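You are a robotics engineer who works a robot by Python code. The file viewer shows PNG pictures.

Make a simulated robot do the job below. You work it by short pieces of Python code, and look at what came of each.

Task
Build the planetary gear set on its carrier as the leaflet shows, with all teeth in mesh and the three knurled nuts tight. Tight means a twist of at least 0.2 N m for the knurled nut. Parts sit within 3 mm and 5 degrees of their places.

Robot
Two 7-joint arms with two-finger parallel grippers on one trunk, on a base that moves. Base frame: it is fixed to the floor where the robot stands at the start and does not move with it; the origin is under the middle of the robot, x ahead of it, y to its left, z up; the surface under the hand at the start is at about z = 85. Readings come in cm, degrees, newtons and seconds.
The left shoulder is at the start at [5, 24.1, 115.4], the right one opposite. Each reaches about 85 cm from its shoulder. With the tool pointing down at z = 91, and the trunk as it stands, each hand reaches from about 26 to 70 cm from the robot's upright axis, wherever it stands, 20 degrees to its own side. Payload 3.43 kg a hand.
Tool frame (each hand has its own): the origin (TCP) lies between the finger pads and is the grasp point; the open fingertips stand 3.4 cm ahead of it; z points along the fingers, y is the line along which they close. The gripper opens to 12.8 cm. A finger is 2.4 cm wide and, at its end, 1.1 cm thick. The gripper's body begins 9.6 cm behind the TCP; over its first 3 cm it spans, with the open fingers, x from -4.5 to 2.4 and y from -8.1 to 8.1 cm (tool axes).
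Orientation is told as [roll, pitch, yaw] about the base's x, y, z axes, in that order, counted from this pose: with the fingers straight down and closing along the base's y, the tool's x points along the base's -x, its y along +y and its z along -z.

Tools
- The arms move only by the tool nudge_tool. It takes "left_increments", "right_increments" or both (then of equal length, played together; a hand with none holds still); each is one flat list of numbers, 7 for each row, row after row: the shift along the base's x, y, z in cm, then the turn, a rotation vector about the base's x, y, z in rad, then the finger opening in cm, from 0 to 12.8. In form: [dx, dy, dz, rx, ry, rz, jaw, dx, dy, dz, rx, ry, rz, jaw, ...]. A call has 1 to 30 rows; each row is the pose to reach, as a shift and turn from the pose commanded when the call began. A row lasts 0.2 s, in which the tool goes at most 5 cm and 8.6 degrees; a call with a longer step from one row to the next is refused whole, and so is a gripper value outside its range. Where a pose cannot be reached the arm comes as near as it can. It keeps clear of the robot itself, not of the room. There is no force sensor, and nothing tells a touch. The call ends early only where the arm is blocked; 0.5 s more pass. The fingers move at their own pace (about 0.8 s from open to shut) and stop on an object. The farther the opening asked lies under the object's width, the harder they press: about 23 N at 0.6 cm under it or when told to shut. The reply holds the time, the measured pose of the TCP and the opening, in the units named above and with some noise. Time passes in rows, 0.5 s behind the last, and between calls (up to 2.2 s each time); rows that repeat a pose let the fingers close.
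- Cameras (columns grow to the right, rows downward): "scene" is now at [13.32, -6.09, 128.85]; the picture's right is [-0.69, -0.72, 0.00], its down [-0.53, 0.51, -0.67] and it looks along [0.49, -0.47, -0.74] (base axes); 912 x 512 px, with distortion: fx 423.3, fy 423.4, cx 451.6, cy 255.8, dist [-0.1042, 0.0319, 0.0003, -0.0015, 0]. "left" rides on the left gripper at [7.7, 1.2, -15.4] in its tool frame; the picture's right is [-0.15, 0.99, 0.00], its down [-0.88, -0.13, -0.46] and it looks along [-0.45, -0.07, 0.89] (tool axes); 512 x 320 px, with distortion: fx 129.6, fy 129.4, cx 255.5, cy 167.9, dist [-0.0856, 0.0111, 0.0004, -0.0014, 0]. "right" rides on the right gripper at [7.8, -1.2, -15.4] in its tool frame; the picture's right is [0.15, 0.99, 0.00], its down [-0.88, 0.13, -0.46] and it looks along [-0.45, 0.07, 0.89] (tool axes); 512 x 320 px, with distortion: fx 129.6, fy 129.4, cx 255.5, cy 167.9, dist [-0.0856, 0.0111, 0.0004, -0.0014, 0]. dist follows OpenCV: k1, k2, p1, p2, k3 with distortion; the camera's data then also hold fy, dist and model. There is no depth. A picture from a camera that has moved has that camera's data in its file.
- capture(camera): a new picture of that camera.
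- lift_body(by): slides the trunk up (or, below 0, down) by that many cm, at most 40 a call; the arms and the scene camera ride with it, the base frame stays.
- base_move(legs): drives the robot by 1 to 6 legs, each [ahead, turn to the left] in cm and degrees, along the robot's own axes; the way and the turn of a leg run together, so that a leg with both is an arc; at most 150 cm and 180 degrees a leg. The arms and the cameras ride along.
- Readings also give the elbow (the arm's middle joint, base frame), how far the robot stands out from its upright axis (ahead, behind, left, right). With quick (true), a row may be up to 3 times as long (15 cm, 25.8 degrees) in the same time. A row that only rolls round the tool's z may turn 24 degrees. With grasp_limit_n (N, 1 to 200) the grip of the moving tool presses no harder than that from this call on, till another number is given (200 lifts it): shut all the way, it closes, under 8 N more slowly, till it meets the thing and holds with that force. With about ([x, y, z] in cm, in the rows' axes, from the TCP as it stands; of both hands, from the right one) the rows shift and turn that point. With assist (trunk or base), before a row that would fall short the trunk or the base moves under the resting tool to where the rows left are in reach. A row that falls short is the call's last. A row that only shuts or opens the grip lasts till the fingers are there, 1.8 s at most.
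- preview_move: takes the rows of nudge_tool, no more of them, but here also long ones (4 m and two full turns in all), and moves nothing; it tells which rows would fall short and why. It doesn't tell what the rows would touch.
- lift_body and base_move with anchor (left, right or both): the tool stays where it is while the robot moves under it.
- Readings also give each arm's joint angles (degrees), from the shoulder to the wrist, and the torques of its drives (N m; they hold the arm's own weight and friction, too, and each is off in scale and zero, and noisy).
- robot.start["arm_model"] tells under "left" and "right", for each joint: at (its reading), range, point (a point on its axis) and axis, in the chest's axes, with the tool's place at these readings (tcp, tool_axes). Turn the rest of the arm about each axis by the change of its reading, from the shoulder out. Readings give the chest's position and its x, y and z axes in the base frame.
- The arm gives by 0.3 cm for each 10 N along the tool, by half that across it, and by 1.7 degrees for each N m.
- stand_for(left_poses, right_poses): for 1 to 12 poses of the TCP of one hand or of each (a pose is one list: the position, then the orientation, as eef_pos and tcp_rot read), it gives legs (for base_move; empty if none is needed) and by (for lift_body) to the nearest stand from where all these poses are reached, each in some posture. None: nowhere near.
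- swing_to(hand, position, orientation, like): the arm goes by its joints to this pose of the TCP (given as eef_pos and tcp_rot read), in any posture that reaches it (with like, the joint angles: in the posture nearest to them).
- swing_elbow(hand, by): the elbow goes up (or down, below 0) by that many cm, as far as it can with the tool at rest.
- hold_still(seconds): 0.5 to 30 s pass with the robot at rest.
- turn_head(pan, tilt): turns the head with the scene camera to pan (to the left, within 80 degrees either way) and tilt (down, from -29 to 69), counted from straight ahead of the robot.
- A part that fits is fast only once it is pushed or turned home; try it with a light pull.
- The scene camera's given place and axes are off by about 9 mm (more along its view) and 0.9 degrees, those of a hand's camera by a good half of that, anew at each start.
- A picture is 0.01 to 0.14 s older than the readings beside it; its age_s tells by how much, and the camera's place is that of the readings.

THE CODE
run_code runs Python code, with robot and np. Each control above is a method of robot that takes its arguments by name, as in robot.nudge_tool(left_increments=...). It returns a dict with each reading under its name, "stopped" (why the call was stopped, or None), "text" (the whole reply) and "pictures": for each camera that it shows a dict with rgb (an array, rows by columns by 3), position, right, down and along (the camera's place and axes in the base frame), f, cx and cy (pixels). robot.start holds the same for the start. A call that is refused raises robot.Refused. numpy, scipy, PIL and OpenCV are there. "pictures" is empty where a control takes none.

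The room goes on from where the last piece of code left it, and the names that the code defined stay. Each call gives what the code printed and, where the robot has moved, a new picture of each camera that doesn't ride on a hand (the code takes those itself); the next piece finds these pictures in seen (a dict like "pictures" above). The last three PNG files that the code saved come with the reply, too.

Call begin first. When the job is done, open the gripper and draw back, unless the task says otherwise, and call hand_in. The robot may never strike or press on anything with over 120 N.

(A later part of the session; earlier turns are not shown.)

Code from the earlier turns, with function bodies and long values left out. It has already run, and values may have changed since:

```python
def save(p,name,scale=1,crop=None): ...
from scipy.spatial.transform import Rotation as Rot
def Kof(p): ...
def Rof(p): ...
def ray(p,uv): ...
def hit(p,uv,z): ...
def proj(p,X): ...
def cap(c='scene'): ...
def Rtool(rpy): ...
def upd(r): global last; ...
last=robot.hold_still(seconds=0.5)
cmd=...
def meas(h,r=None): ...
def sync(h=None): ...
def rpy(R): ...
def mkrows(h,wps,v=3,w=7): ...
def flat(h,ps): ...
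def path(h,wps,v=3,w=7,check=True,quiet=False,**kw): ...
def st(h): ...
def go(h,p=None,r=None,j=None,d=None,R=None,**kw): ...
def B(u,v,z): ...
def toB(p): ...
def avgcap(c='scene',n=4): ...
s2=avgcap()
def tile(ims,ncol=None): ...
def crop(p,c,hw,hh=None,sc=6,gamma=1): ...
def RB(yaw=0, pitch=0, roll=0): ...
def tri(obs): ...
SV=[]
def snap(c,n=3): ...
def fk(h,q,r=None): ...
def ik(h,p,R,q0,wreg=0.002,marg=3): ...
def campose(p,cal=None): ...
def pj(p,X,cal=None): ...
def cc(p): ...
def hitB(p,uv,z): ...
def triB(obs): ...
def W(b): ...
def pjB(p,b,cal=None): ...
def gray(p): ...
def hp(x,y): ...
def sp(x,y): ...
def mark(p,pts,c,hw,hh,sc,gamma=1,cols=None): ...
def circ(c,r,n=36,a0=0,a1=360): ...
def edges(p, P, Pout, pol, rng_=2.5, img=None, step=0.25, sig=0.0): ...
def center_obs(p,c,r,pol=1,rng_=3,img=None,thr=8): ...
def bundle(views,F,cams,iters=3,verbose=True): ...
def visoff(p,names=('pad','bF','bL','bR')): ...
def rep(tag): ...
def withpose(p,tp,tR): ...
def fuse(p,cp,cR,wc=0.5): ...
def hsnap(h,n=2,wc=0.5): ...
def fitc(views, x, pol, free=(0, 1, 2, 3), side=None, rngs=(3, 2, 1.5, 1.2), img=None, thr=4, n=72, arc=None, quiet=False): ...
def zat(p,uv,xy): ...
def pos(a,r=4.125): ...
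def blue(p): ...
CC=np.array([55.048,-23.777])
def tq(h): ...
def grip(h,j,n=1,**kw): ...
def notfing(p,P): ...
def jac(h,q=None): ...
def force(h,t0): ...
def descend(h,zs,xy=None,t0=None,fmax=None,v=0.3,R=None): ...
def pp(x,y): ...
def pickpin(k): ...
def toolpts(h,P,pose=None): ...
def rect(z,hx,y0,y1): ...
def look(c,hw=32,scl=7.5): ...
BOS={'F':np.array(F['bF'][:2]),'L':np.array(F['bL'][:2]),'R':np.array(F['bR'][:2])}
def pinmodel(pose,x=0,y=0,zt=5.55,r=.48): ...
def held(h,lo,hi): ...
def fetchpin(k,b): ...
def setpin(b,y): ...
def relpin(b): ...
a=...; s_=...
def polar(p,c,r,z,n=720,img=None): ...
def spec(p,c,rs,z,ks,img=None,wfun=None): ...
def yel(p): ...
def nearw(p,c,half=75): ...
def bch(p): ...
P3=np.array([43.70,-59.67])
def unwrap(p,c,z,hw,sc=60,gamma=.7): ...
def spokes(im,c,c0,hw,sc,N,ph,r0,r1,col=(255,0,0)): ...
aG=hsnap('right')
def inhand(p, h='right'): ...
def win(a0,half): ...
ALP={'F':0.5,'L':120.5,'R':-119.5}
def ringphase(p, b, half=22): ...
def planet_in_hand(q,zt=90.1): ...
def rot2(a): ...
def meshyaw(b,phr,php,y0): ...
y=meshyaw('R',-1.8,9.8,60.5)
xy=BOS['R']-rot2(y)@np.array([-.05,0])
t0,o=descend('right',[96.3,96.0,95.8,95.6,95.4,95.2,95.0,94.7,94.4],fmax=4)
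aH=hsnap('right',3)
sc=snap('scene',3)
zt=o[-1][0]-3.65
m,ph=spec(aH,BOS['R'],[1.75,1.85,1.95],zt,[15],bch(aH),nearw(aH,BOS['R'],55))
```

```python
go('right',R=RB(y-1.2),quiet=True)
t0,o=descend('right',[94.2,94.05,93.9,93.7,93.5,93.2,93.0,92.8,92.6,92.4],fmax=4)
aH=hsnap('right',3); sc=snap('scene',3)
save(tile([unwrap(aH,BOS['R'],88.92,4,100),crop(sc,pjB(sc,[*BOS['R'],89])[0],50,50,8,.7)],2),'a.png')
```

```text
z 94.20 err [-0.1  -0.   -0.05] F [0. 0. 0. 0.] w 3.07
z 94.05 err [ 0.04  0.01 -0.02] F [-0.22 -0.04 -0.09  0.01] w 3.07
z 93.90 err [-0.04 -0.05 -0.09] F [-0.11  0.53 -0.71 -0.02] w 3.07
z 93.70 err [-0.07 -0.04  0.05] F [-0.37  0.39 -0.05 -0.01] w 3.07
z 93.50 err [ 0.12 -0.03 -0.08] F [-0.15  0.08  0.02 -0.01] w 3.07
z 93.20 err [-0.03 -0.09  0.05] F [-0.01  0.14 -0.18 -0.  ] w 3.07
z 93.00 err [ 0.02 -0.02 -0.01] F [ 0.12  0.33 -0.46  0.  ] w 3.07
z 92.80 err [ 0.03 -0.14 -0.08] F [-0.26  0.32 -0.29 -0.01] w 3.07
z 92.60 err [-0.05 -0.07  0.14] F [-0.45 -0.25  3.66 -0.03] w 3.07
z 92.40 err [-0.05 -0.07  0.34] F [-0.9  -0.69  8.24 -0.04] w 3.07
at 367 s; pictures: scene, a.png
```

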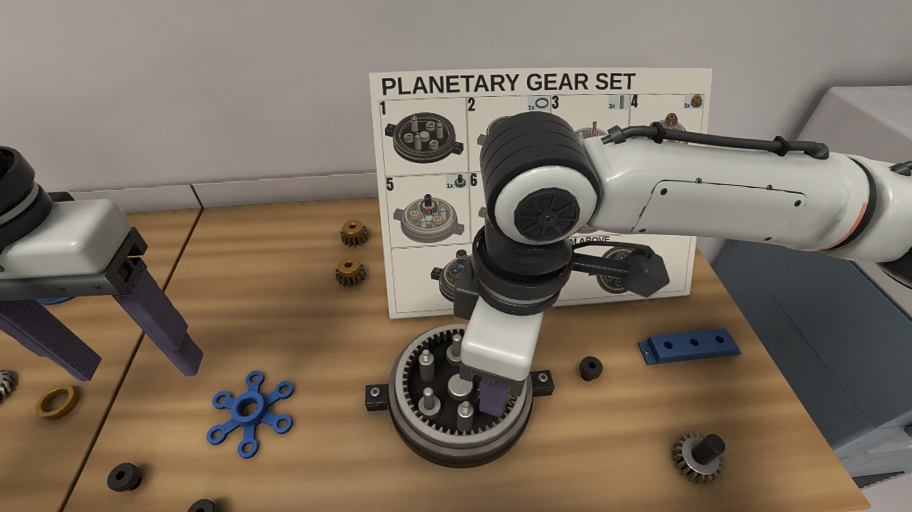

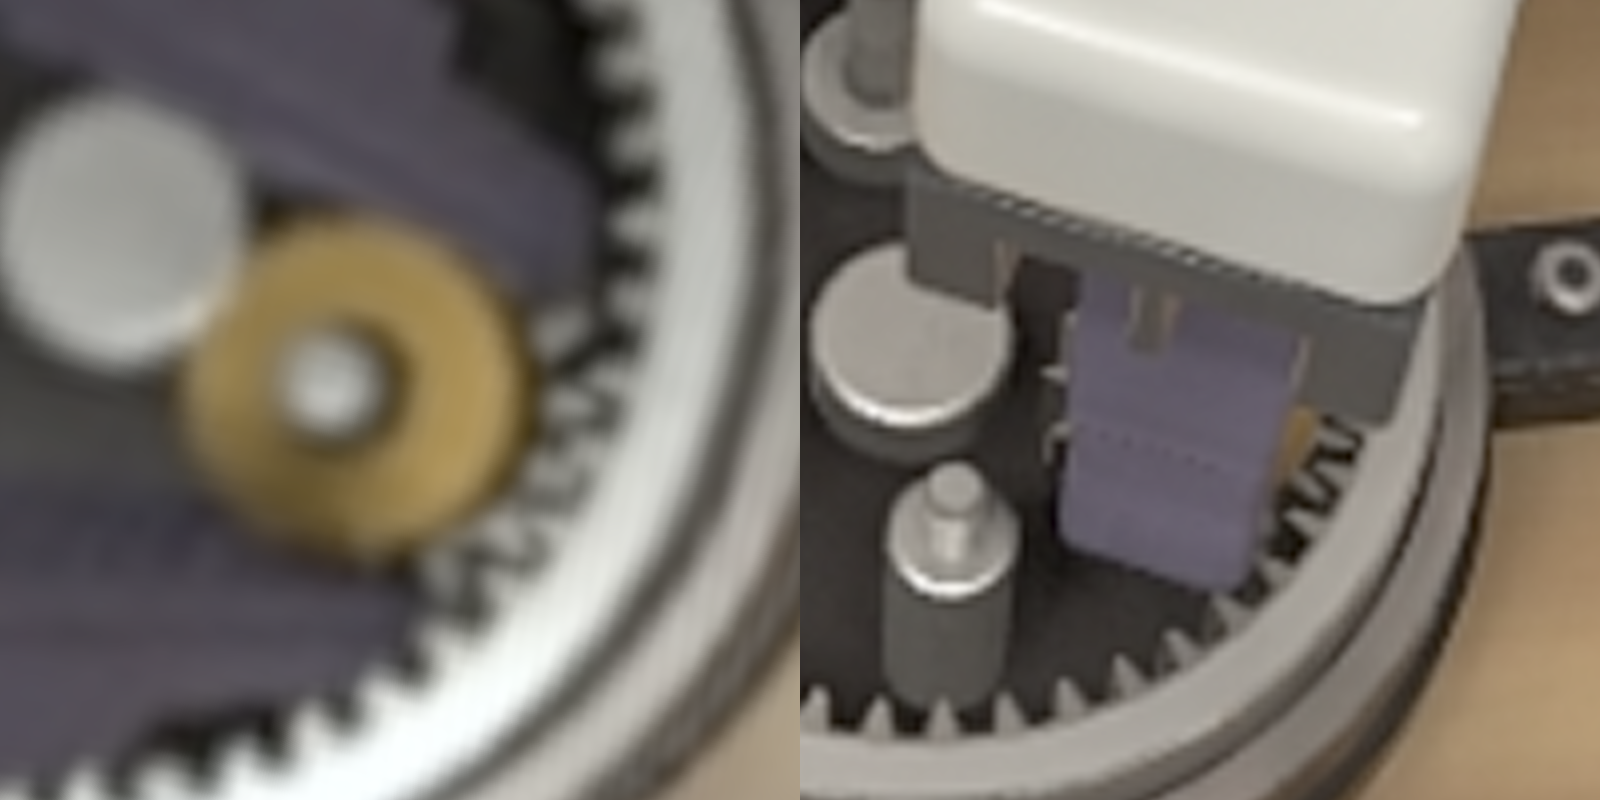

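```python
b=toB(cmd['right']['p']); go('right',p=B(b[0],b[1],92.65),quiet=True); grip('right',3.6,2)
go('right',d=[0,0,2.5],v=.6,quiet=True); go('right',d=[0,0,3],quiet=True)
go('right',p=B(46,-52,102),R=RB(0))
sc=snap('scene',3)
FV=[]
for u,v,z,y,pt,ro in [(62,0,104,0,-20,0),(70,-2,100,-70,0,-10),(74,3,102,-90,0,-25)]:
    go('left',p=B(u,v,z),R=RB(y,pt,ro),j=9); FV.append(hsnap('left'))
save(tile([crop(p,(256,130),200,125,2.4) for p in FV]+[crop(sc,(300,190),200,125,2.4)],2),'a.png')
print(hitB(sc,(353,229),87.5),hitB(sc,(349,268),87.5),hitB(sc,(389,318),85))
```

```text
right p [ 43.07 -41.26  92.65] rpy [-0.1 -0.1 49.6] err [-0.025 -0.002  0.   ] rerr [ 0.011 -0.141 -0.04 ] w 3.66 q [ 80  29 -84 117  83 -95  21]
right p [ 29.21 -63.06 101.79] rpy [  0.3  -0.2 -16.5] err [-0.127 -0.137 -0.21 ] rerr [ 0.231 -0.277  0.001] w 3.66 q [  84   84  -66  137  102 -102   54]
left p [ 59.55 -17.61 104.02] rpy [  0.  -20.1 -16.4] err [ 0.103 -0.001  0.02 ] rerr [-0.028 -0.096  0.1  ] w 8.97 q [ 89  51 -73 122  79 -97  69]
left p [ 66.52 -21.75  99.99] rpy [ -3.6  -9.4 -86.3] err [-0.029  0.049 -0.01 ] rerr [-0.018  0.146 -0.108] w 8.97 q [ 85  38 -73  84  92 -96 -24]
left p [ 71.9  -18.11 102.09] rpy [   0.4  -25.4 -106.5] err [0.095 0.031 0.09 ] rerr [-0.486 -0.233  0.17 ] w 8.97 q [ 82  41 -65  68 100 -94 -62]
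[ 81.618 -10.052  87.5  ] [ 73.58 -10.13  87.5 ] [ 66.513 -15.533  85.   ]
at 379 s; pictures: scene, a.png
```

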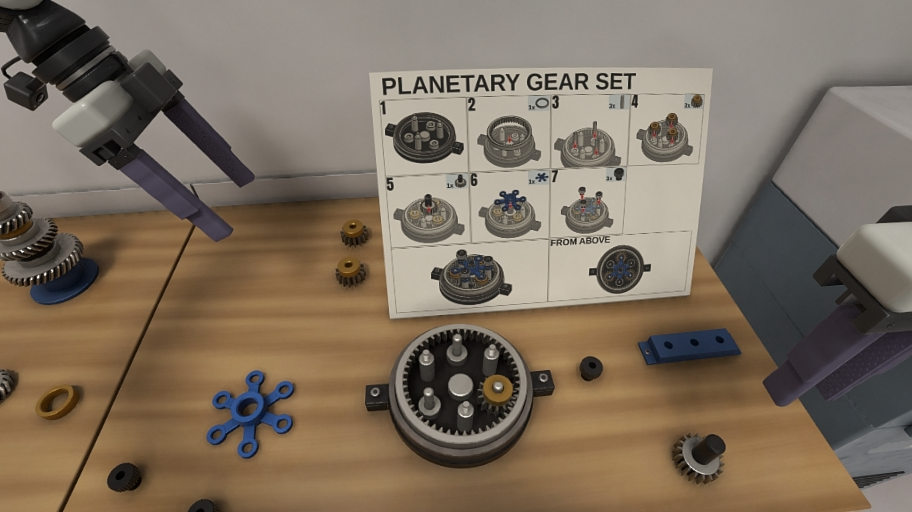

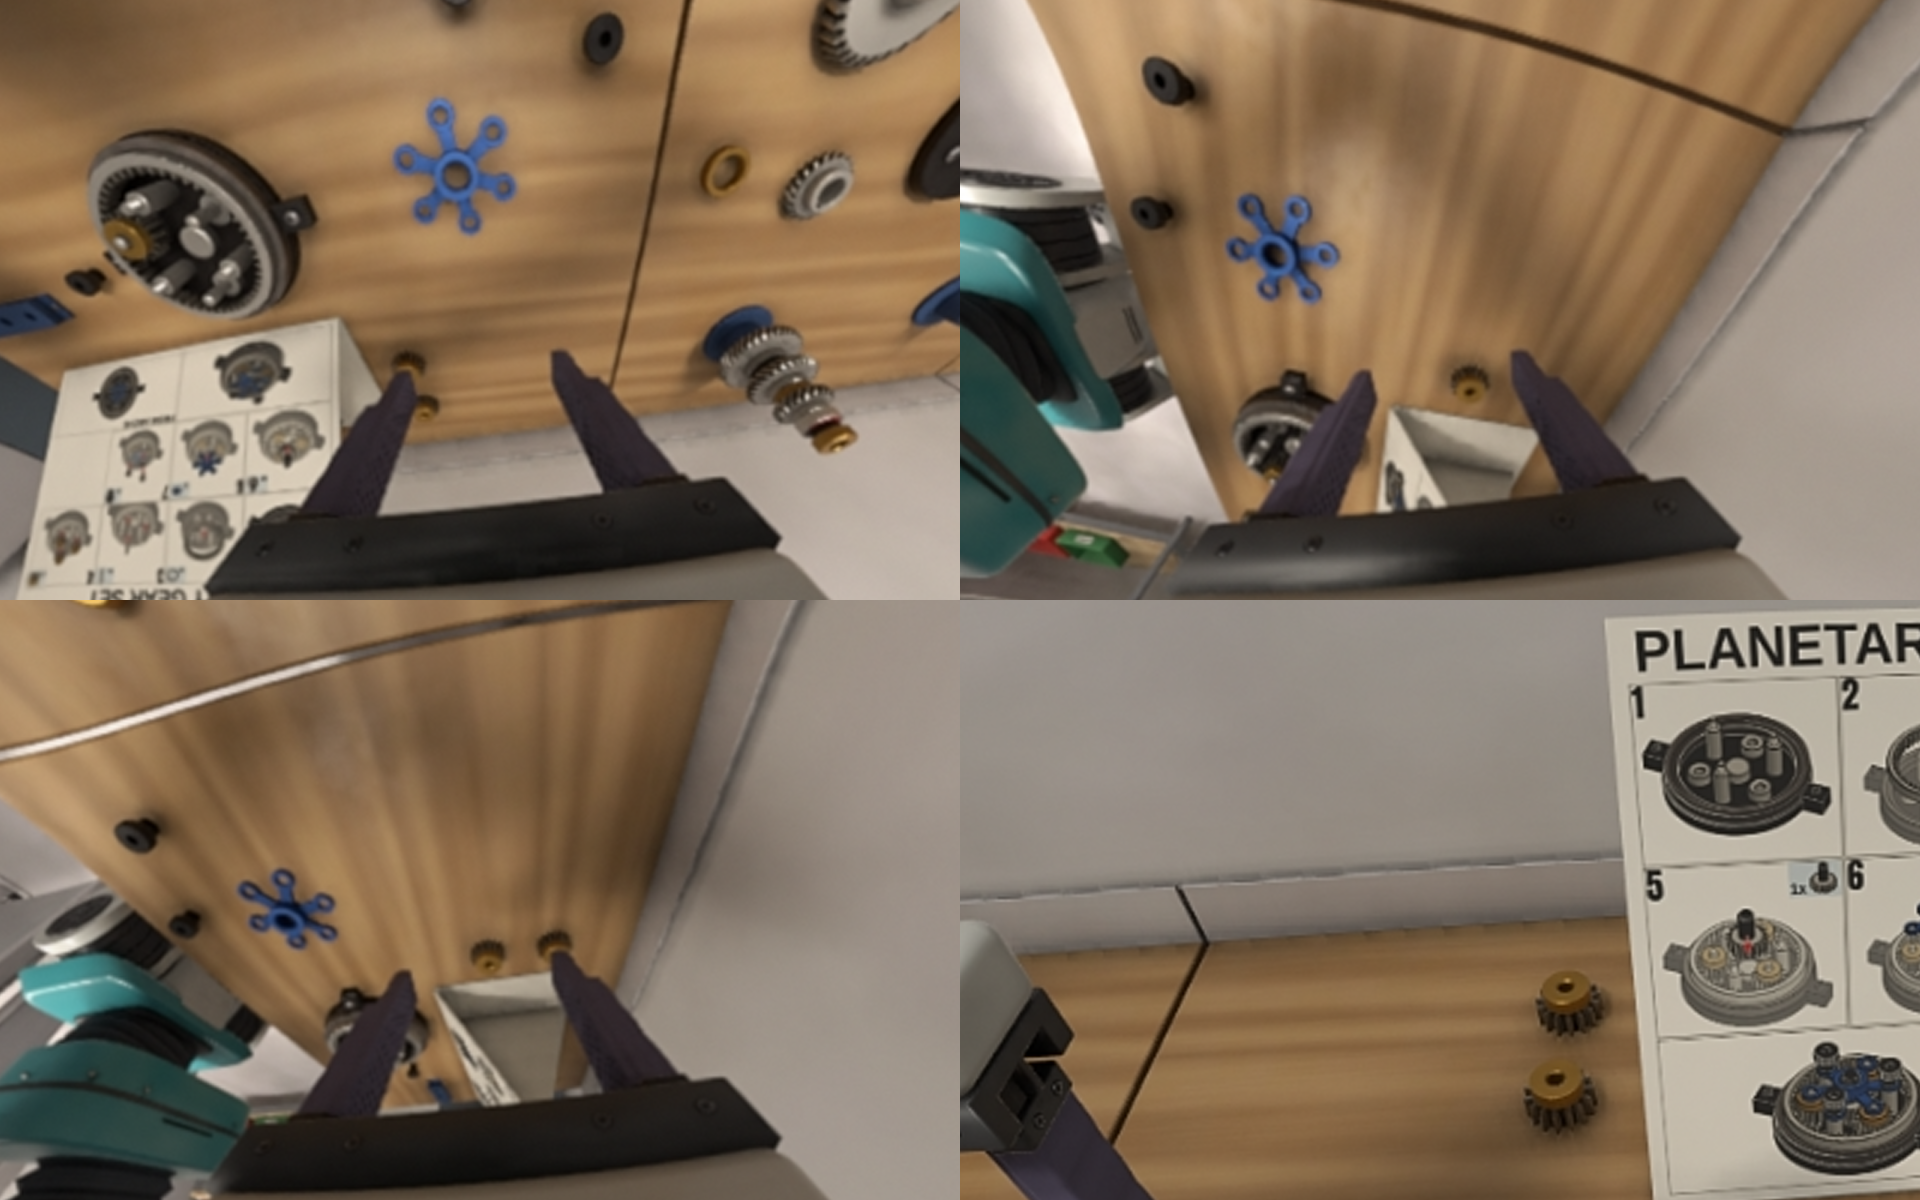

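```python
def fp(x,y): return (56+x/2.4,5+y/2.4)
def sp(x,y): return (100+x/2.4,65+y/2.4)
print('lip base',triB([(FV[1],fp(825,130)),(sc,sp(247,343))]),'top',triB([(FV[1],fp(905,125)),(sc,sp(218,287))]))
print('leaf foot',triB([(FV[0],fp(337,319)),(FV[1],fp(432,407)),(FV[2],fp(434,388)),(sc,(389,318))]))
print('leaf top',triB([(sc,sp(645,18)),(s2,(416,70)),(SV[4],(366,45)),(SV[2],(175,114))]),hitB(FV[2],fp(552,373),85))
for P in ([73.6,-10.1],[81.6,-10.05]):
    fitc([sc,SV[0],SV[1],SV[3]]+FV[1:],[*P,87.5,1.53],1,img=yel,n=48,rngs=(2,1.5,1.2),side='far',thr=2,free=(0,1),arc=notfing)
save(tile([mark(q,[circ([*P,87.5],1.53,24) for P in ([73.6,-10.1],[81.6,-10.05])],pjB(q,[77.6,-10,87])[0],hw,hw,320/hw,.8) for q,hw in ((sc,40),(FV[1],24),(FV[2],24))],3),'a.png')
def lean(y,a):
    # hand at bench yaw y, its body leaning by a degrees toward the camera side
    R=RB(y); return Rot.from_rotvec(R[:,1]*np.radians(-a)).as_matrix()@R
R=lean(-75,25); print(toB(-R[:,2]))
q0=np.array(last['left_joint angles'])
for P,y,a in [([73.6,-10.1,89.3],-75,25),([81.6,-10.05,89.3],-75,25),([81.6,-10.05,93],-75,25),([73.6,-10.1,90.1],-90,0)]:
    R=lean(y,a); Pt=W(P)-R[:,2]*0
    q,e=ik('left',Pt,R,q0); pts=toB(fk('left',q)[2]); print(q.round(),round(e,2),'wrist',pts[5],'elbow',pts[3])
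    body=toolpts('left',[[x,y_,z] for x in (-4.5,2.4) for y_ in (-8.1,8.1) for z in (-9.6,-12.6)],(Pt,R)); print('  body',body.min(0),body.max(0))
```

```text
lip base [92.499 17.811 84.613] top [92.613 17.674 89.81 ]
leaf foot [ 66.349 -15.714  85.338]
leaf top [ 80.513 -15.63  111.643] [ 82.667 -15.892  85.   ]
circle [74.291 -9.944 87.5    1.53 ] n 144 mad 0.154
circle [82.293 -9.875 87.5    1.53 ] n 111 mad 0.121
[-0.109  0.408  0.906]
[ 69.  32. -71.  79.  85. -73. -33.] 0.0 wrist [ 71.024  -0.459 110.686] elbow [ 48.096  18.94  109.318]
  body [ 63.835 -12.217  96.986] [ 81.429  -0.759 102.621]
[ 75.  18. -72.  47.  89. -73. -50.] 0.0 wrist [ 79.022  -0.408 110.686] elbow [ 51.53   11.744 111.32 ]
  body [ 71.835 -12.167  96.986] [ 89.429  -0.709 102.621]
[ 78.  18. -71.  49.  90. -77. -48.] 0.0 wrist [ 79.022  -0.408 114.386] elbow [ 51.765  12.201 112.984]
  body [ 71.835 -12.167 100.686] [ 89.429  -0.709 106.321]
[ 80.  16. -82.  65.  79. -91. -42.] 0.0 wrist [ 73.606 -10.093 113.7  ] elbow [ 52.161  10.978 113.568]
  body [ 65.5 -14.6  99.7] [ 81.7  -7.7 102.7]
at 379 s; pictures: a.png
```

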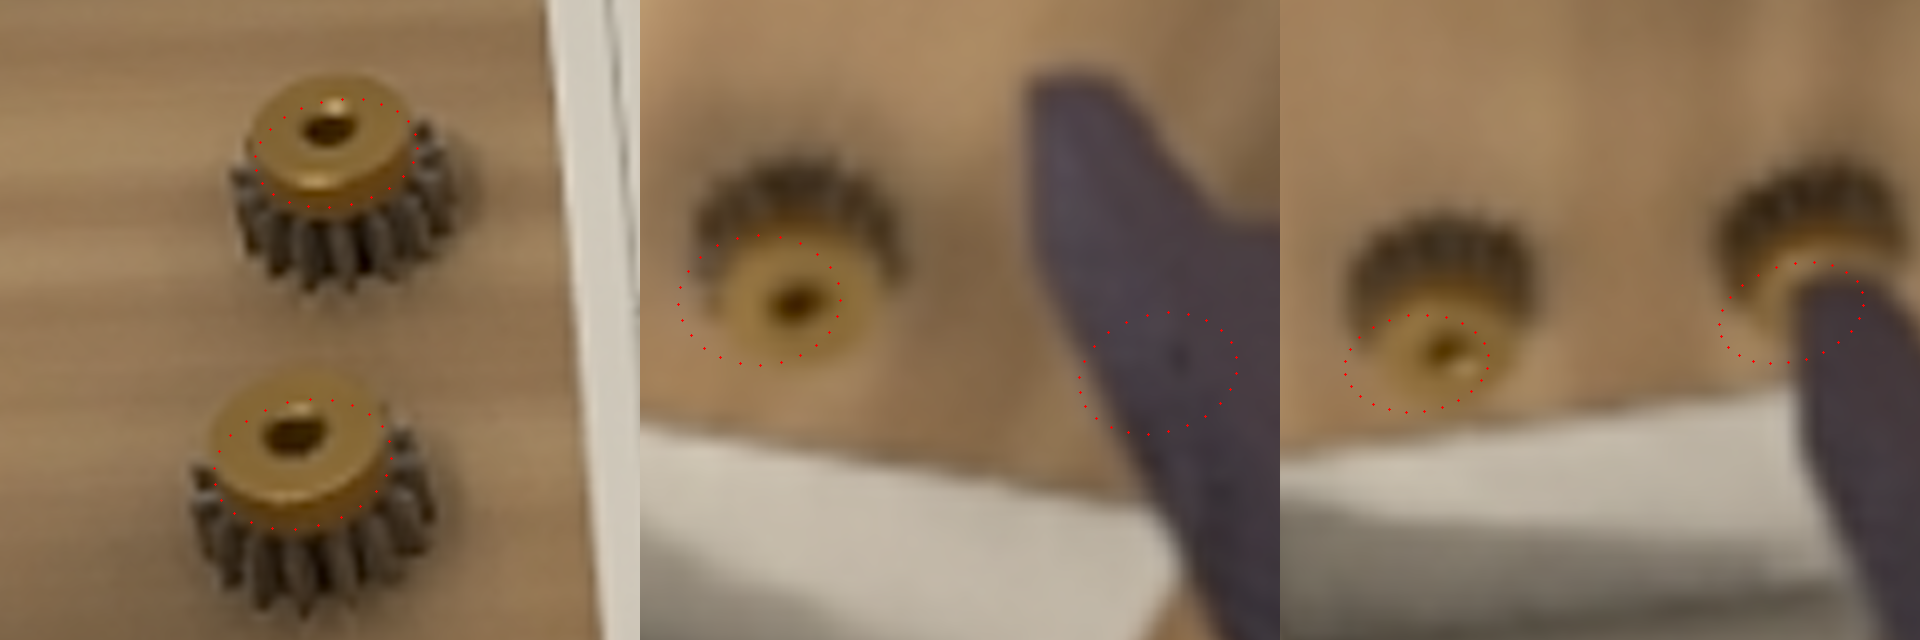

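```python
RL=lean(-75,20)
def tipto(u,v,z,R=RL): return W([u,v,z])-R[:,2]*3.4
PP2=np.array([74.3,-9.95]); PP1=np.array([82.4,-9.85])
go('left',p=tipto(PP2[0],PP2[1]+4,92),R=RL,j=6)
go('left',p=tipto(*PP2,89),v=1)
a=hsnap('left'); hl=fitc([a],[*PP2,87.55,.54],-1,free=(0,1),n=24,rngs=(3,2,1.5,1.2))
save(mark(a,[circ([*PP2,87.5],1.53,24)],(256,150),110,70,8),'a.png')
```

```text
left p [ 69.55 -25.66  95.15] rpy [  0.  -20.1 -91.4] err [-0.031 -0.015 -0.045] rerr [-0.1    0.003  0.1  ] w 5.95 q [ 80  36 -75  79  92 -80 -34]
left p [ 68.32 -29.49  92.06] rpy [  0.  -20.1 -91.5] err [-0.125 -0.01  -0.135] rerr [-0.1    0.003 -0.   ] w 5.95 q [ 77  32 -76  78  88 -77 -31]
circle [ 74.293 -10.032  87.55    0.54 ] n 24 mad 0.154
at 381 s; pictures: scene, a.png
```

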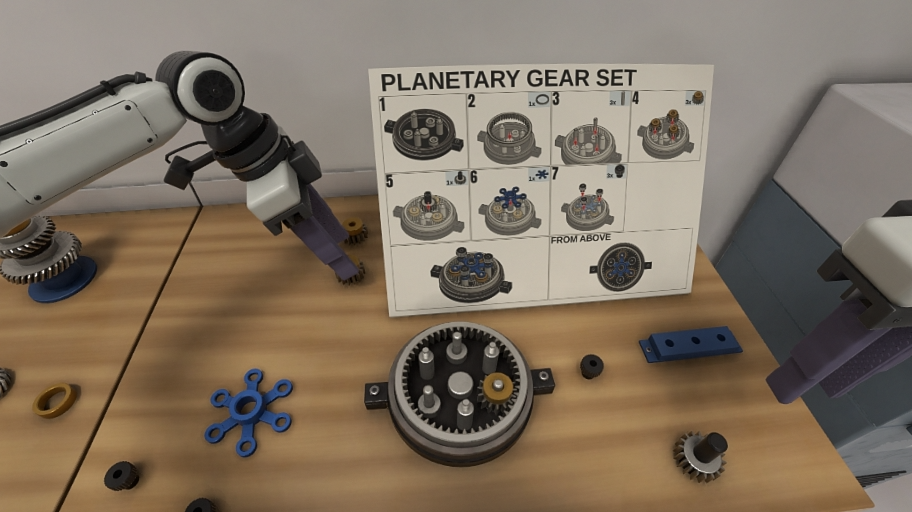

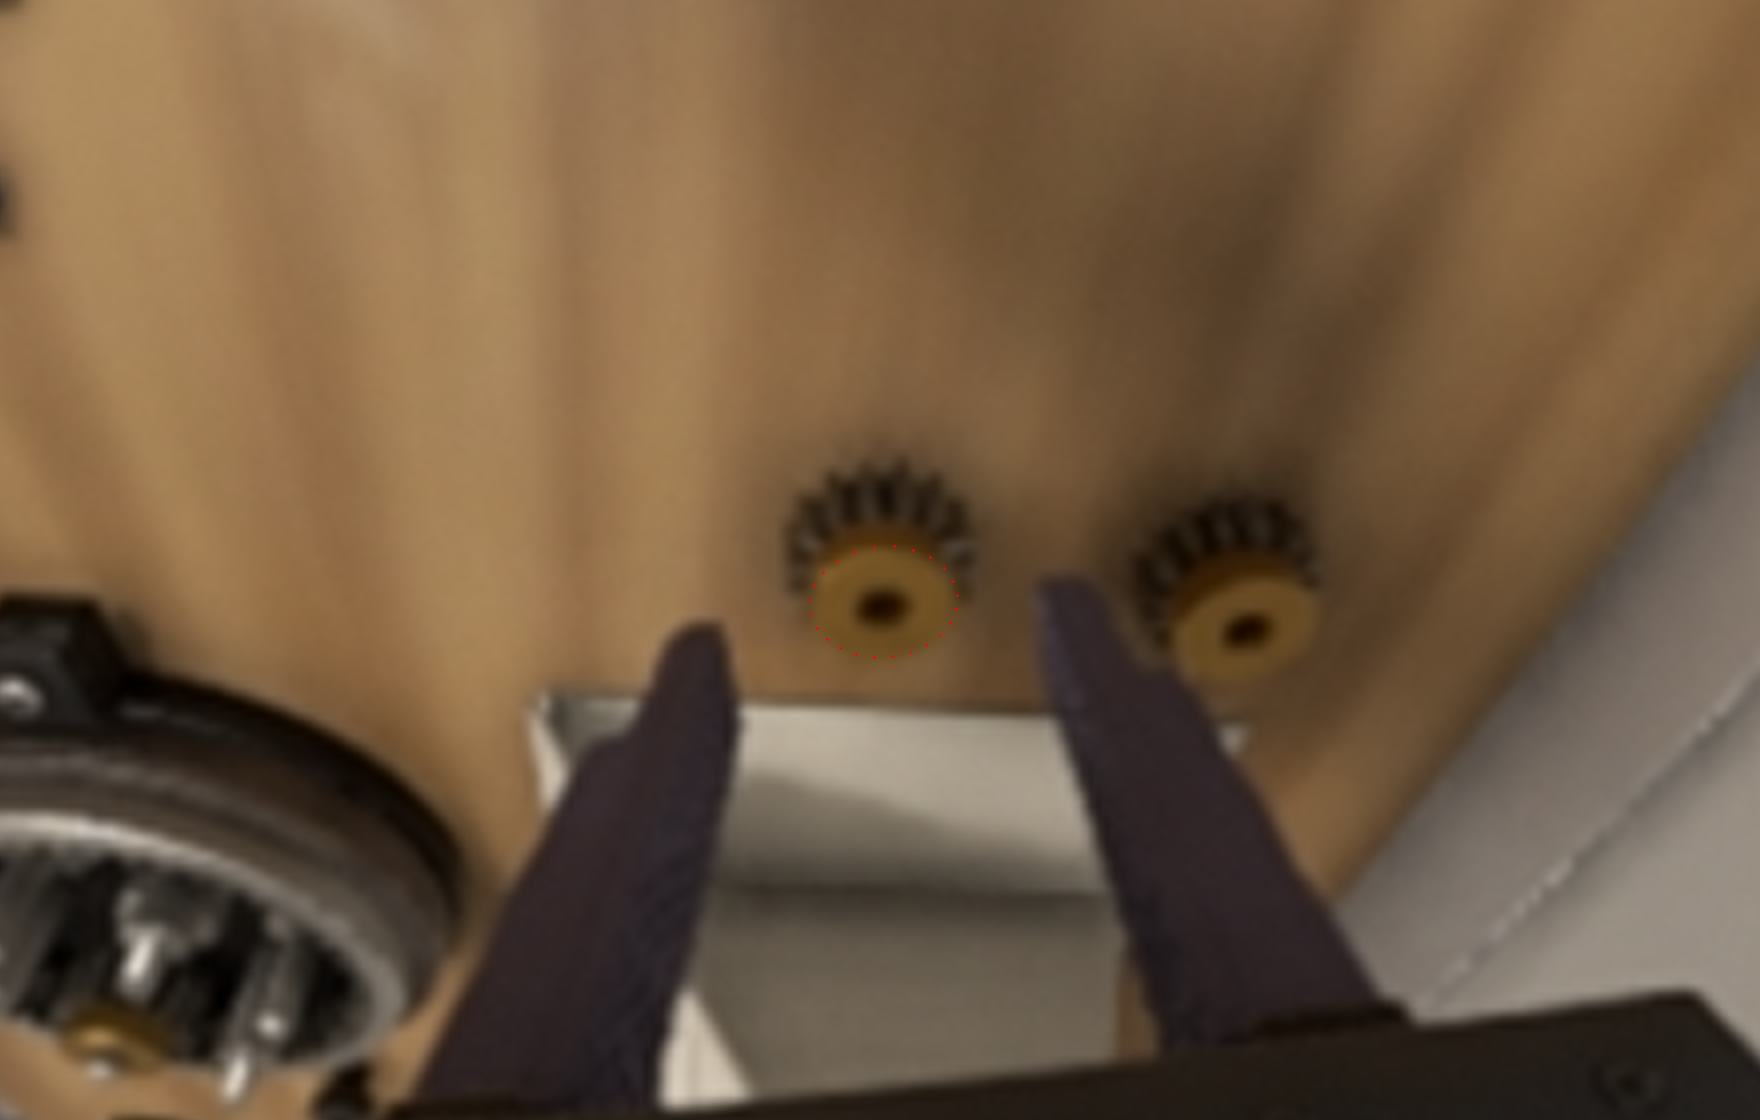

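```python
def stage(P,Q):
    s_=np.array([.04,-.15])
    go('left',p=tipto(*(P+s_),86.6),v=.7,quiet=True); t0=tq('left')
    for z in [86.1,85.8,85.65]:
        go('left',p=tipto(*(P+s_),z),v=.3,quiet=True); f=force('left',t0); print(z,f)
        if f[2]>4: raise RuntimeError('touch')
    grip('left',0,3); held('left',3.7,4.4)
    go('left',p=tipto(*(P+s_),86.4),v=.25); held('left',3.7,4.4)
    path('left',[dict(p=tipto(P[0]-.5,P[1]+7,86.4)),dict(p=tipto(*(Q+s_),86.4))],v=1); held('left',3.7,4.4)
    go('left',p=tipto(*(Q+s_),86.0),v=.3,quiet=True); t0=tq('left')
    for z in [85.8,85.65,85.58]:
        go('left',p=tipto(*(Q+s_),z),v=.2,quiet=True); f=force('left',t0); print(z,f)
        if f[2]>2: break
    grip('left',6,2)
    go('left',p=tipto(*(Q+s_),90),v=1)
Q2=np.array([67,9.0])
stage(np.array([74.3,-10.0]),Q2)
go('left',p=tipto(PP1[0]-1,PP1[1]+6,90),v=2)
go('left',p=tipto(*PP1,89),v=1)
a=hsnap('left'); hl=fitc([a],[*PP1,87.55,.54],-1,free=(0,1),n=24,rngs=(3,2,1.5,1.2))
save(mark(a,[circ(hl[:3],1.53,24)],(256,130),130,110,6),'a.png')
```

```text
86.1 [-0.428  0.163  0.725  0.053]
85.8 [-0.53   0.119  0.674  0.04 ]
85.65 [-0.401  0.173  0.363  0.073]
left p [ 68.53 -29.75  88.85] rpy [  0.  -20.2 -91.5] err [ 0.104 -0.067  0.005] rerr [-0.2    0.005 -0.   ] w 4.12 q [ 74  31 -77  76  86 -74 -32]
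left p [ 68.53 -29.66  89.51] rpy [  0.  -20.1 -91.5] err [ 0.104  0.023 -0.085] rerr [-0.1    0.003 -0.   ] w 4.12 q [ 75  31 -77  76  87 -75 -32]
left p [66.81 -9.31 89.5 ] rpy [  0.  -20.2 -91.5] err [-0.013  0.082 -0.095] rerr [-0.2    0.005 -0.   ] w 4.12 q [ 69  62 -73  93  95 -74 -48]
85.8 [-0.078  0.037  0.122  0.022]
85.65 [ 0.327 -0.175  0.844  0.002]
85.58 [-0.508  0.227  3.43   0.007]
left p [66.8  -9.36 88.73] rpy [  0.  -20.2 -91.5] err [-0.023  0.032 -0.045] rerr [-0.2    0.005 -0.   ] w 6.02 q [ 68  62 -74  92  95 -74 -48]
left p [66.83 -9.32 93.12] rpy [  0.  -20.2 -91.4] err [ 0.007  0.072 -0.075] rerr [-0.2    0.005  0.1  ] w 6.02 q [ 72  63 -71  94  97 -79 -46]
left p [ 76.97 -25.58  93.24] rpy [ -0.1 -20.1 -91.4] err [-0.015  0.068  0.045] rerr [-0.098  0.096  0.066] w 6.02 q [ 81  25 -74  51  92 -81 -52]
left p [ 76.23 -31.71  92.29] rpy [ -0.1 -20.2 -91.5] err [-0.01  -0.025  0.095] rerr [-0.197  0.099 -0.034] w 6.02 q [ 81  16 -74  43  90 -79 -50]
circle [82.277 -9.978 87.55   0.54 ] n 24 mad 0.091
at 400 s; pictures: scene, a.png
```

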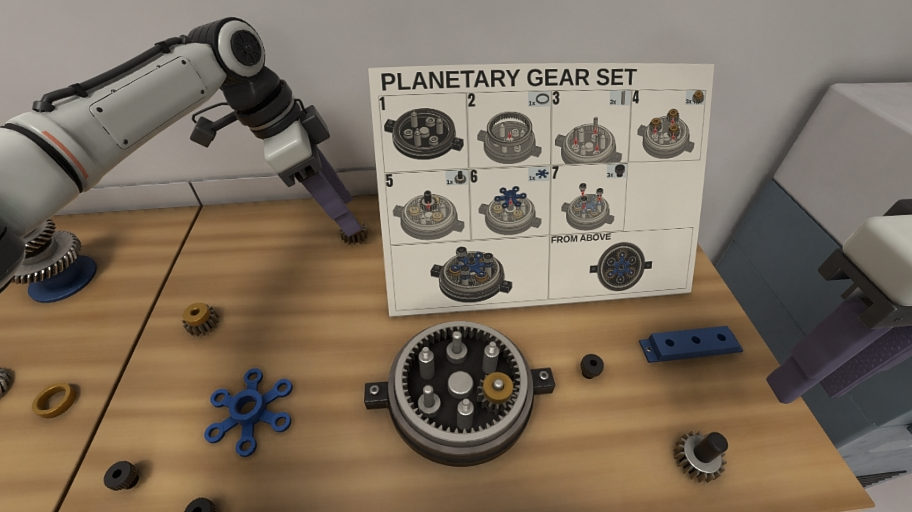

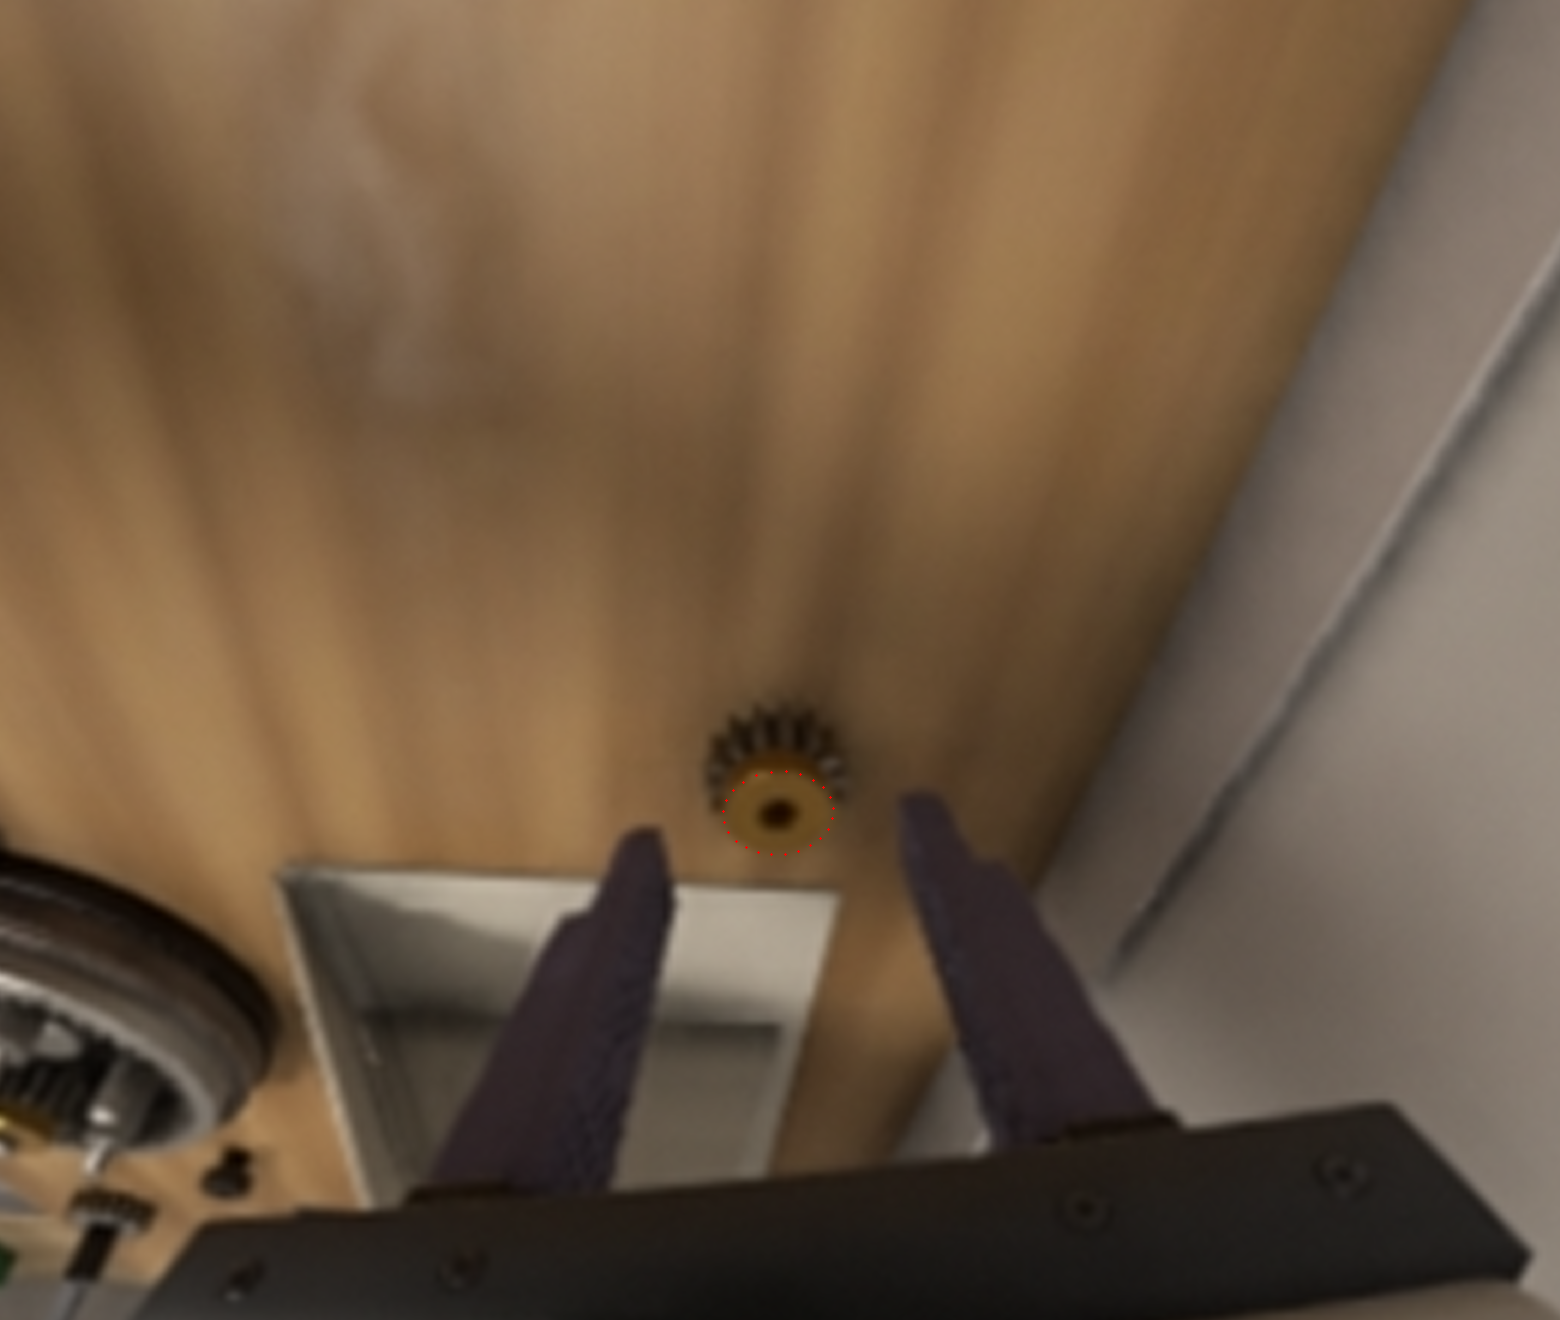

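```python
Q1=np.array([68,-0.5])
stage(np.array([82.28,-9.96]),Q1)
QV=[]
go('left',p=B(68,2,96),R=RB(-80),j=9); QV.append(hsnap('left'))
go('left',p=B(69,7,95),R=RB(0)); QV.append(hsnap('left'))
go('left',p=B(68,-0.5,94),R=RB(0)); QV.append(hsnap('left'))
sc=snap('scene',3)
q1=fitc(QV,[*Q1,87.55,.54],-1,n=24,rngs=(3,2,1.5,1.2),arc=notfing)
q1=fitc(QV,[*q1[:2],87.55,.54],-1,n=24,free=(0,1),rngs=(2,1.5,1.2),arc=notfing)
q2=fitc(QV,[*Q2,87.55,.54],-1,n=24,free=(0,1),rngs=(3,2,1.5,1.2),arc=notfing)
for q in (q1,q2): print([spec(p,q[:2],[1.75,1.85,1.95],86.45,[15],bch(p),nearw(p,q)) for p in QV])
save(tile([mark(p,[circ(q[:3],1.53,24) for q in (q1,q2)],(256,130),100,70,4.5) for p in QV],2),'a.png')
```

```text
86.1 [-0.27   0.282  0.641  0.058]
85.8 [-0.374  0.171  0.719  0.075]
85.65 [-0.219  0.385  1.039  0.07 ]
left p [ 76.08 -31.85  88.91] rpy [  0.  -20.2 -91.5] err [-0.009  0.061  0.065] rerr [-0.2    0.005 -0.   ] w 4.08 q [ 78  15 -76  42  89 -76 -51]
left p [ 76.1  -31.88  89.45] rpy [  0.  -20.1 -91.5] err [ 0.011  0.031 -0.145] rerr [-0.1    0.003 -0.   ] w 4.08 q [ 78  15 -75  42  89 -76 -51]
left p [ 65.12 -18.78  89.76] rpy [  0.  -20.1 -91.4] err [0.036 0.005 0.165] rerr [-0.1    0.003  0.1  ] w 4.08 q [ 71  51 -75  95  89 -74 -34]
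85.8 [-0.085  0.041 -0.005  0.004]
85.65 [-0.276  0.427  0.727  0.05 ]
85.58 [-0.342  0.443  1.305  0.07 ]
left p [ 65.13 -18.89  88.58] rpy [  0.  -20.2 -91.5] err [ 0.046 -0.105 -0.195] rerr [-0.2    0.005 -0.   ] w 5.98 q [ 70  51 -76  95  89 -73 -34]
left p [ 65.2  -18.82  93.3 ] rpy [  0.1 -20.2 -91.5] err [ 0.116 -0.035  0.105] rerr [-0.202 -0.089  0.034] w 5.98 q [ 74  52 -73  96  91 -78 -32]
left p [ 65.77 -17.56  96.02] rpy [  0.2   0.  -96.6] err [ 0.002 -0.165  0.02 ] rerr [-0.023 -0.199 -0.1  ] w 9.0 q [ 85  41 -80  91  86 -97 -31]
left p [ 68.22 -12.85  95.02] rpy [ -0.1  -0.2 -16.5] err [0.073 0.035 0.02 ] rerr [-0.153 -0.163 -0.   ] w 9.0 q [ 81  46 -76  88  84 -97  41]
left p [ 65.05 -19.79  93.92] rpy [  0.   -0.3 -16.7] err [-0.008  0.002 -0.08 ] rerr [-0.086 -0.287 -0.2  ] w 9.0 q [ 83  38 -80  90  84 -95  52]
circle [68.001 -0.45  87.531  0.51 ] n 72 mad 0.089
circle [68.015 -0.447 87.55   0.54 ] n 72 mad 0.137
circle [66.982  9.082 87.55   0.54 ] n 72 mad 0.173
[(array([4.397]), array([-7.556])), (array([5.06]), array([-7.645])), (array([3.473]), array([-6.609]))]
[(array([4.391]), array([8.592])), (array([3.412]), array([10.064])), (array([6.214]), array([10.794]))]
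at 420 s; pictures: scene, a.png
```

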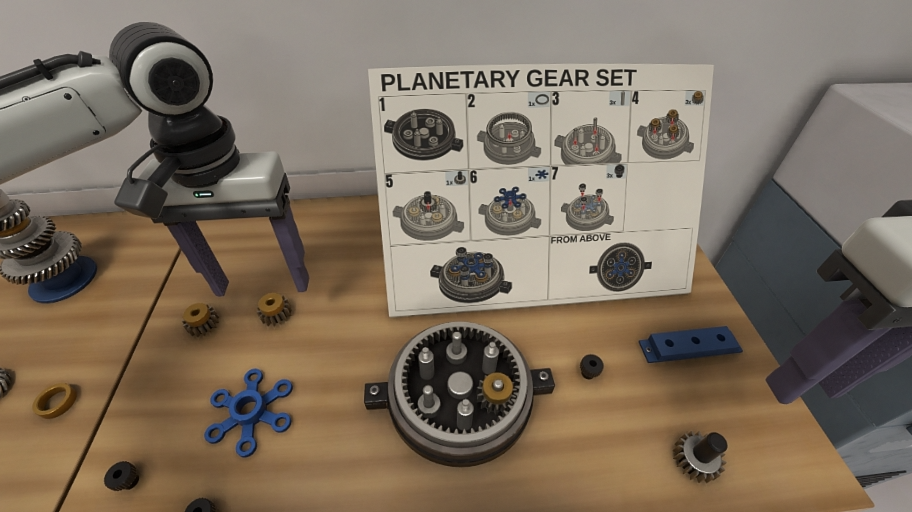

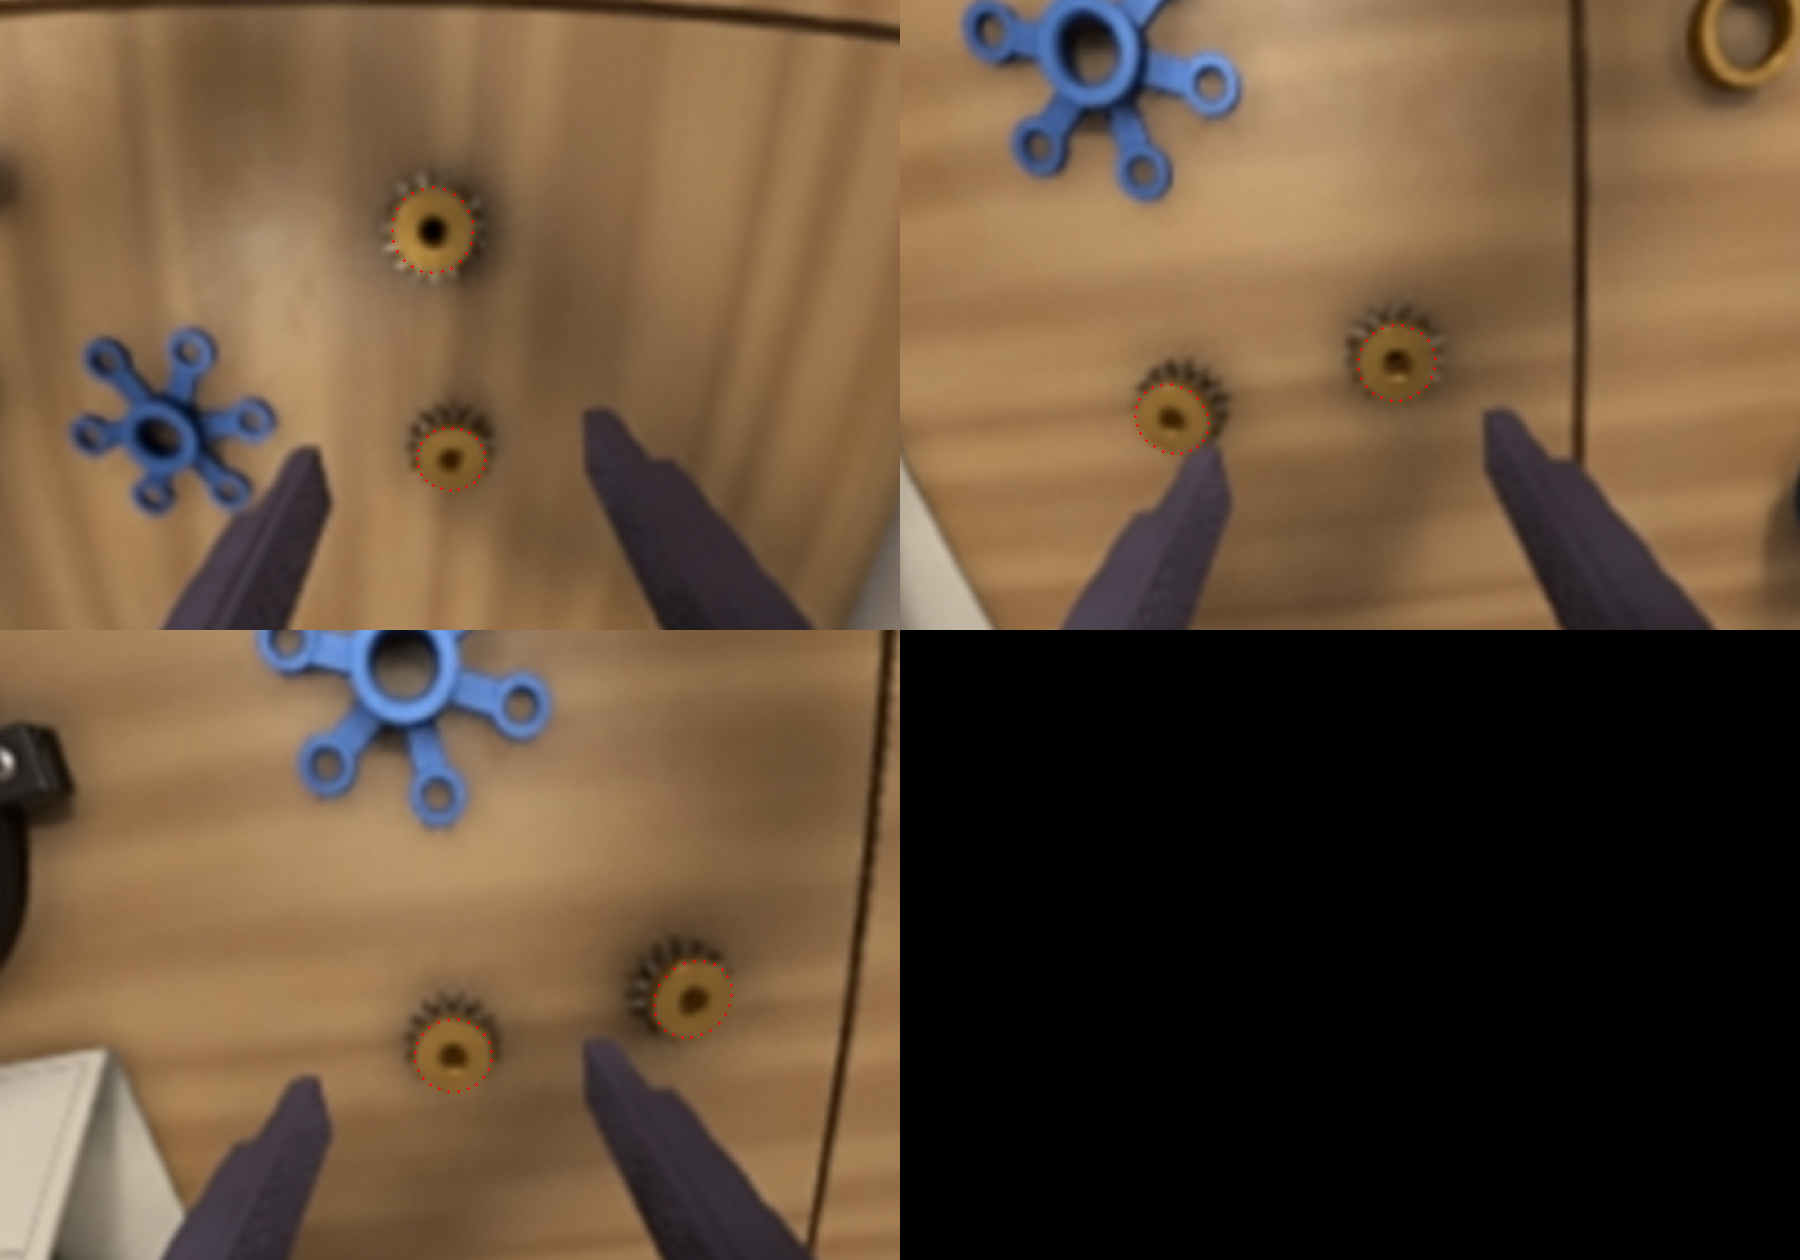

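```python
def ringall(s_):
    o,_=visoff(s_,['pad']); c=CC+o
    return {b:spec(s_,c,[5.9,6.0,6.1],88.92,[48],None,win(ALP[b],22))[1][0].round(2) for b in 'FLR'},o
def pickplanet(h,P):
    go(h,p=B(*P,94),R=RB(0),j=4.4,n=3,quiet=True)
    go(h,p=B(*P,91.5),v=1,quiet=True)
    t0,o=descend(h,[90.9,90.5,90.25,90.1],fmax=3)
    grip(h,0,3); held(h,2.9,3.2)
    for z in [90.4,90.9,91.5,92.2]:
        go(h,p=B(*P,z),v=.3,quiet=True); held(h,2.9,3.2)
    r_=planet_in_hand(hsnap(h,3)); print(r_)
    go(h,p=B(*P,98),v=.5,quiet=True); held(h,2.9,3.2)
    return r_
def ontopin(h,b,off,php,phr,y0):
    y=meshyaw(b,phr,php,y0); xy=BOS[b]-rot2(y)@off; print('yaw',y)
    go(h,p=B(*xy,98),R=RB(y),v=1.2,w=5,quiet=True); held(h,2.9,3.2)
    go(h,p=B(*xy,96.6),v=.7)
    t0,o=descend(h,[96.3,96.0,95.8,95.6,95.4,95.2,95.0,94.7,94.4],fmax=4)
    aH=hsnap(h,3); sc=snap('scene',3); rp=ringphase(aH,b)
    m,ph=spec(aH,BOS[b],[1.75,1.85,1.95],o[-1][0]-3.65,[15],bch(aH),nearw(aH,BOS[b],55))
    dy=meshyaw(b,rp[1],ph[0],0); print(planet_in_hand(aH),'ring',rp,'planet',m,ph,'trim',dy)
    save(tile([unwrap(aH,BOS[b],88.92,4,100),crop(sc,pjB(sc,[*BOS[b],89])[0],50,50,8,.7)],2),'a.png')
    return y,dy
rph,o_=ringall(sc); print(rph,o_)
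off,php,_=pickplanet('left',q1[:2])
go('left',p=B(57,-4,98),R=RB(-90),v=1.2,w=5,quiet=True); held('left',2.9,3.2)
y,dy=ontopin('left','F',off,php,rph['F'],-179.5)
```

```text
{'F': np.float64(-2.81), 'L': np.float64(-2.93), 'R': np.float64(-1.7)} [0.028 0.045]
z 90.90 err [ 0.13 -0.1   0.03] F [0. 0. 0. 0.] w 4.43
z 90.50 err [-0.01 -0.06  0.07] F [-0.2  -0.04  0.48  0.07] w 4.43
z 90.25 err [ 0.09  0.01 -0.07] F [-0.07 -0.03 -0.16  0.03] w 4.43
z 90.10 err [ 0.06  0.05 -0.09] F [-0.22 -0.05  0.48  0.04] w 4.43
left p [ 65.12 -19.71  90.01] rpy [  0.   -0.2 -16.7] err [ 0.032  0.036 -0.09 ] rerr [-0.057 -0.192 -0.2  ] w 3.04 q [ 79  38 -81  89  81 -91  51]
(array([-0.002,  0.027]), np.float64(-6.830423837508608), np.float64(4.992270638309814))
yaw -183.2615761624914
left p [ 50.06 -39.5   96.54] rpy [  0.1  -0.1 160.2] err [ 0.053  0.043 -0.06 ] rerr [-0.06   0.128 -0.038] w 3.04 q [  84    6  -80   88   84 -100 -101]
z 96.30 err [-0.02  0.08  0.05] F [0. 0. 0. 0.] w 3.04
z 96.00 err [-0.07 -0.07  0.01] F [0.   0.03 0.21 0.05] w 3.04
z 95.80 err [0. 0. 0.] F [ 0.16 -0.06 -0.25  0.03] w 3.04
z 95.60 err [-0.01 -0.06  0.01] F [ 0.15 -0.11 -0.39  0.04] w 3.04
z 95.40 err [ 0.11 -0.03  0.05] F [ 0.08 -0.19 -0.35  0.01] w 3.04
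z 95.20 err [ 0.1  -0.01 -0.07] F [ 0.25 -0.1  -0.08  0.05] w 3.04
z 95.00 err [-0.11  0.04  0.11] F [ 0.31 -0.22 -1.35  0.04] w 3.04
z 94.70 err [ 0.    0.11 -0.09] F [ 0.12 -0.12 -0.7  -0.01] w 3.04
z 94.40 err [-0.04 -0.04 -0.12] F [ 0.22 -0.15 -0.64  0.03] w 3.04
(array([0.032, 0.   ]), np.float64(-8.014145883153173), np.float64(9.861036286169536)) ring (np.float64(15.2), np.float64(-2.25)) planet [9.515] [0.843] trim 2.8566775409853573
at 446 s; pictures: scene, a.png
```

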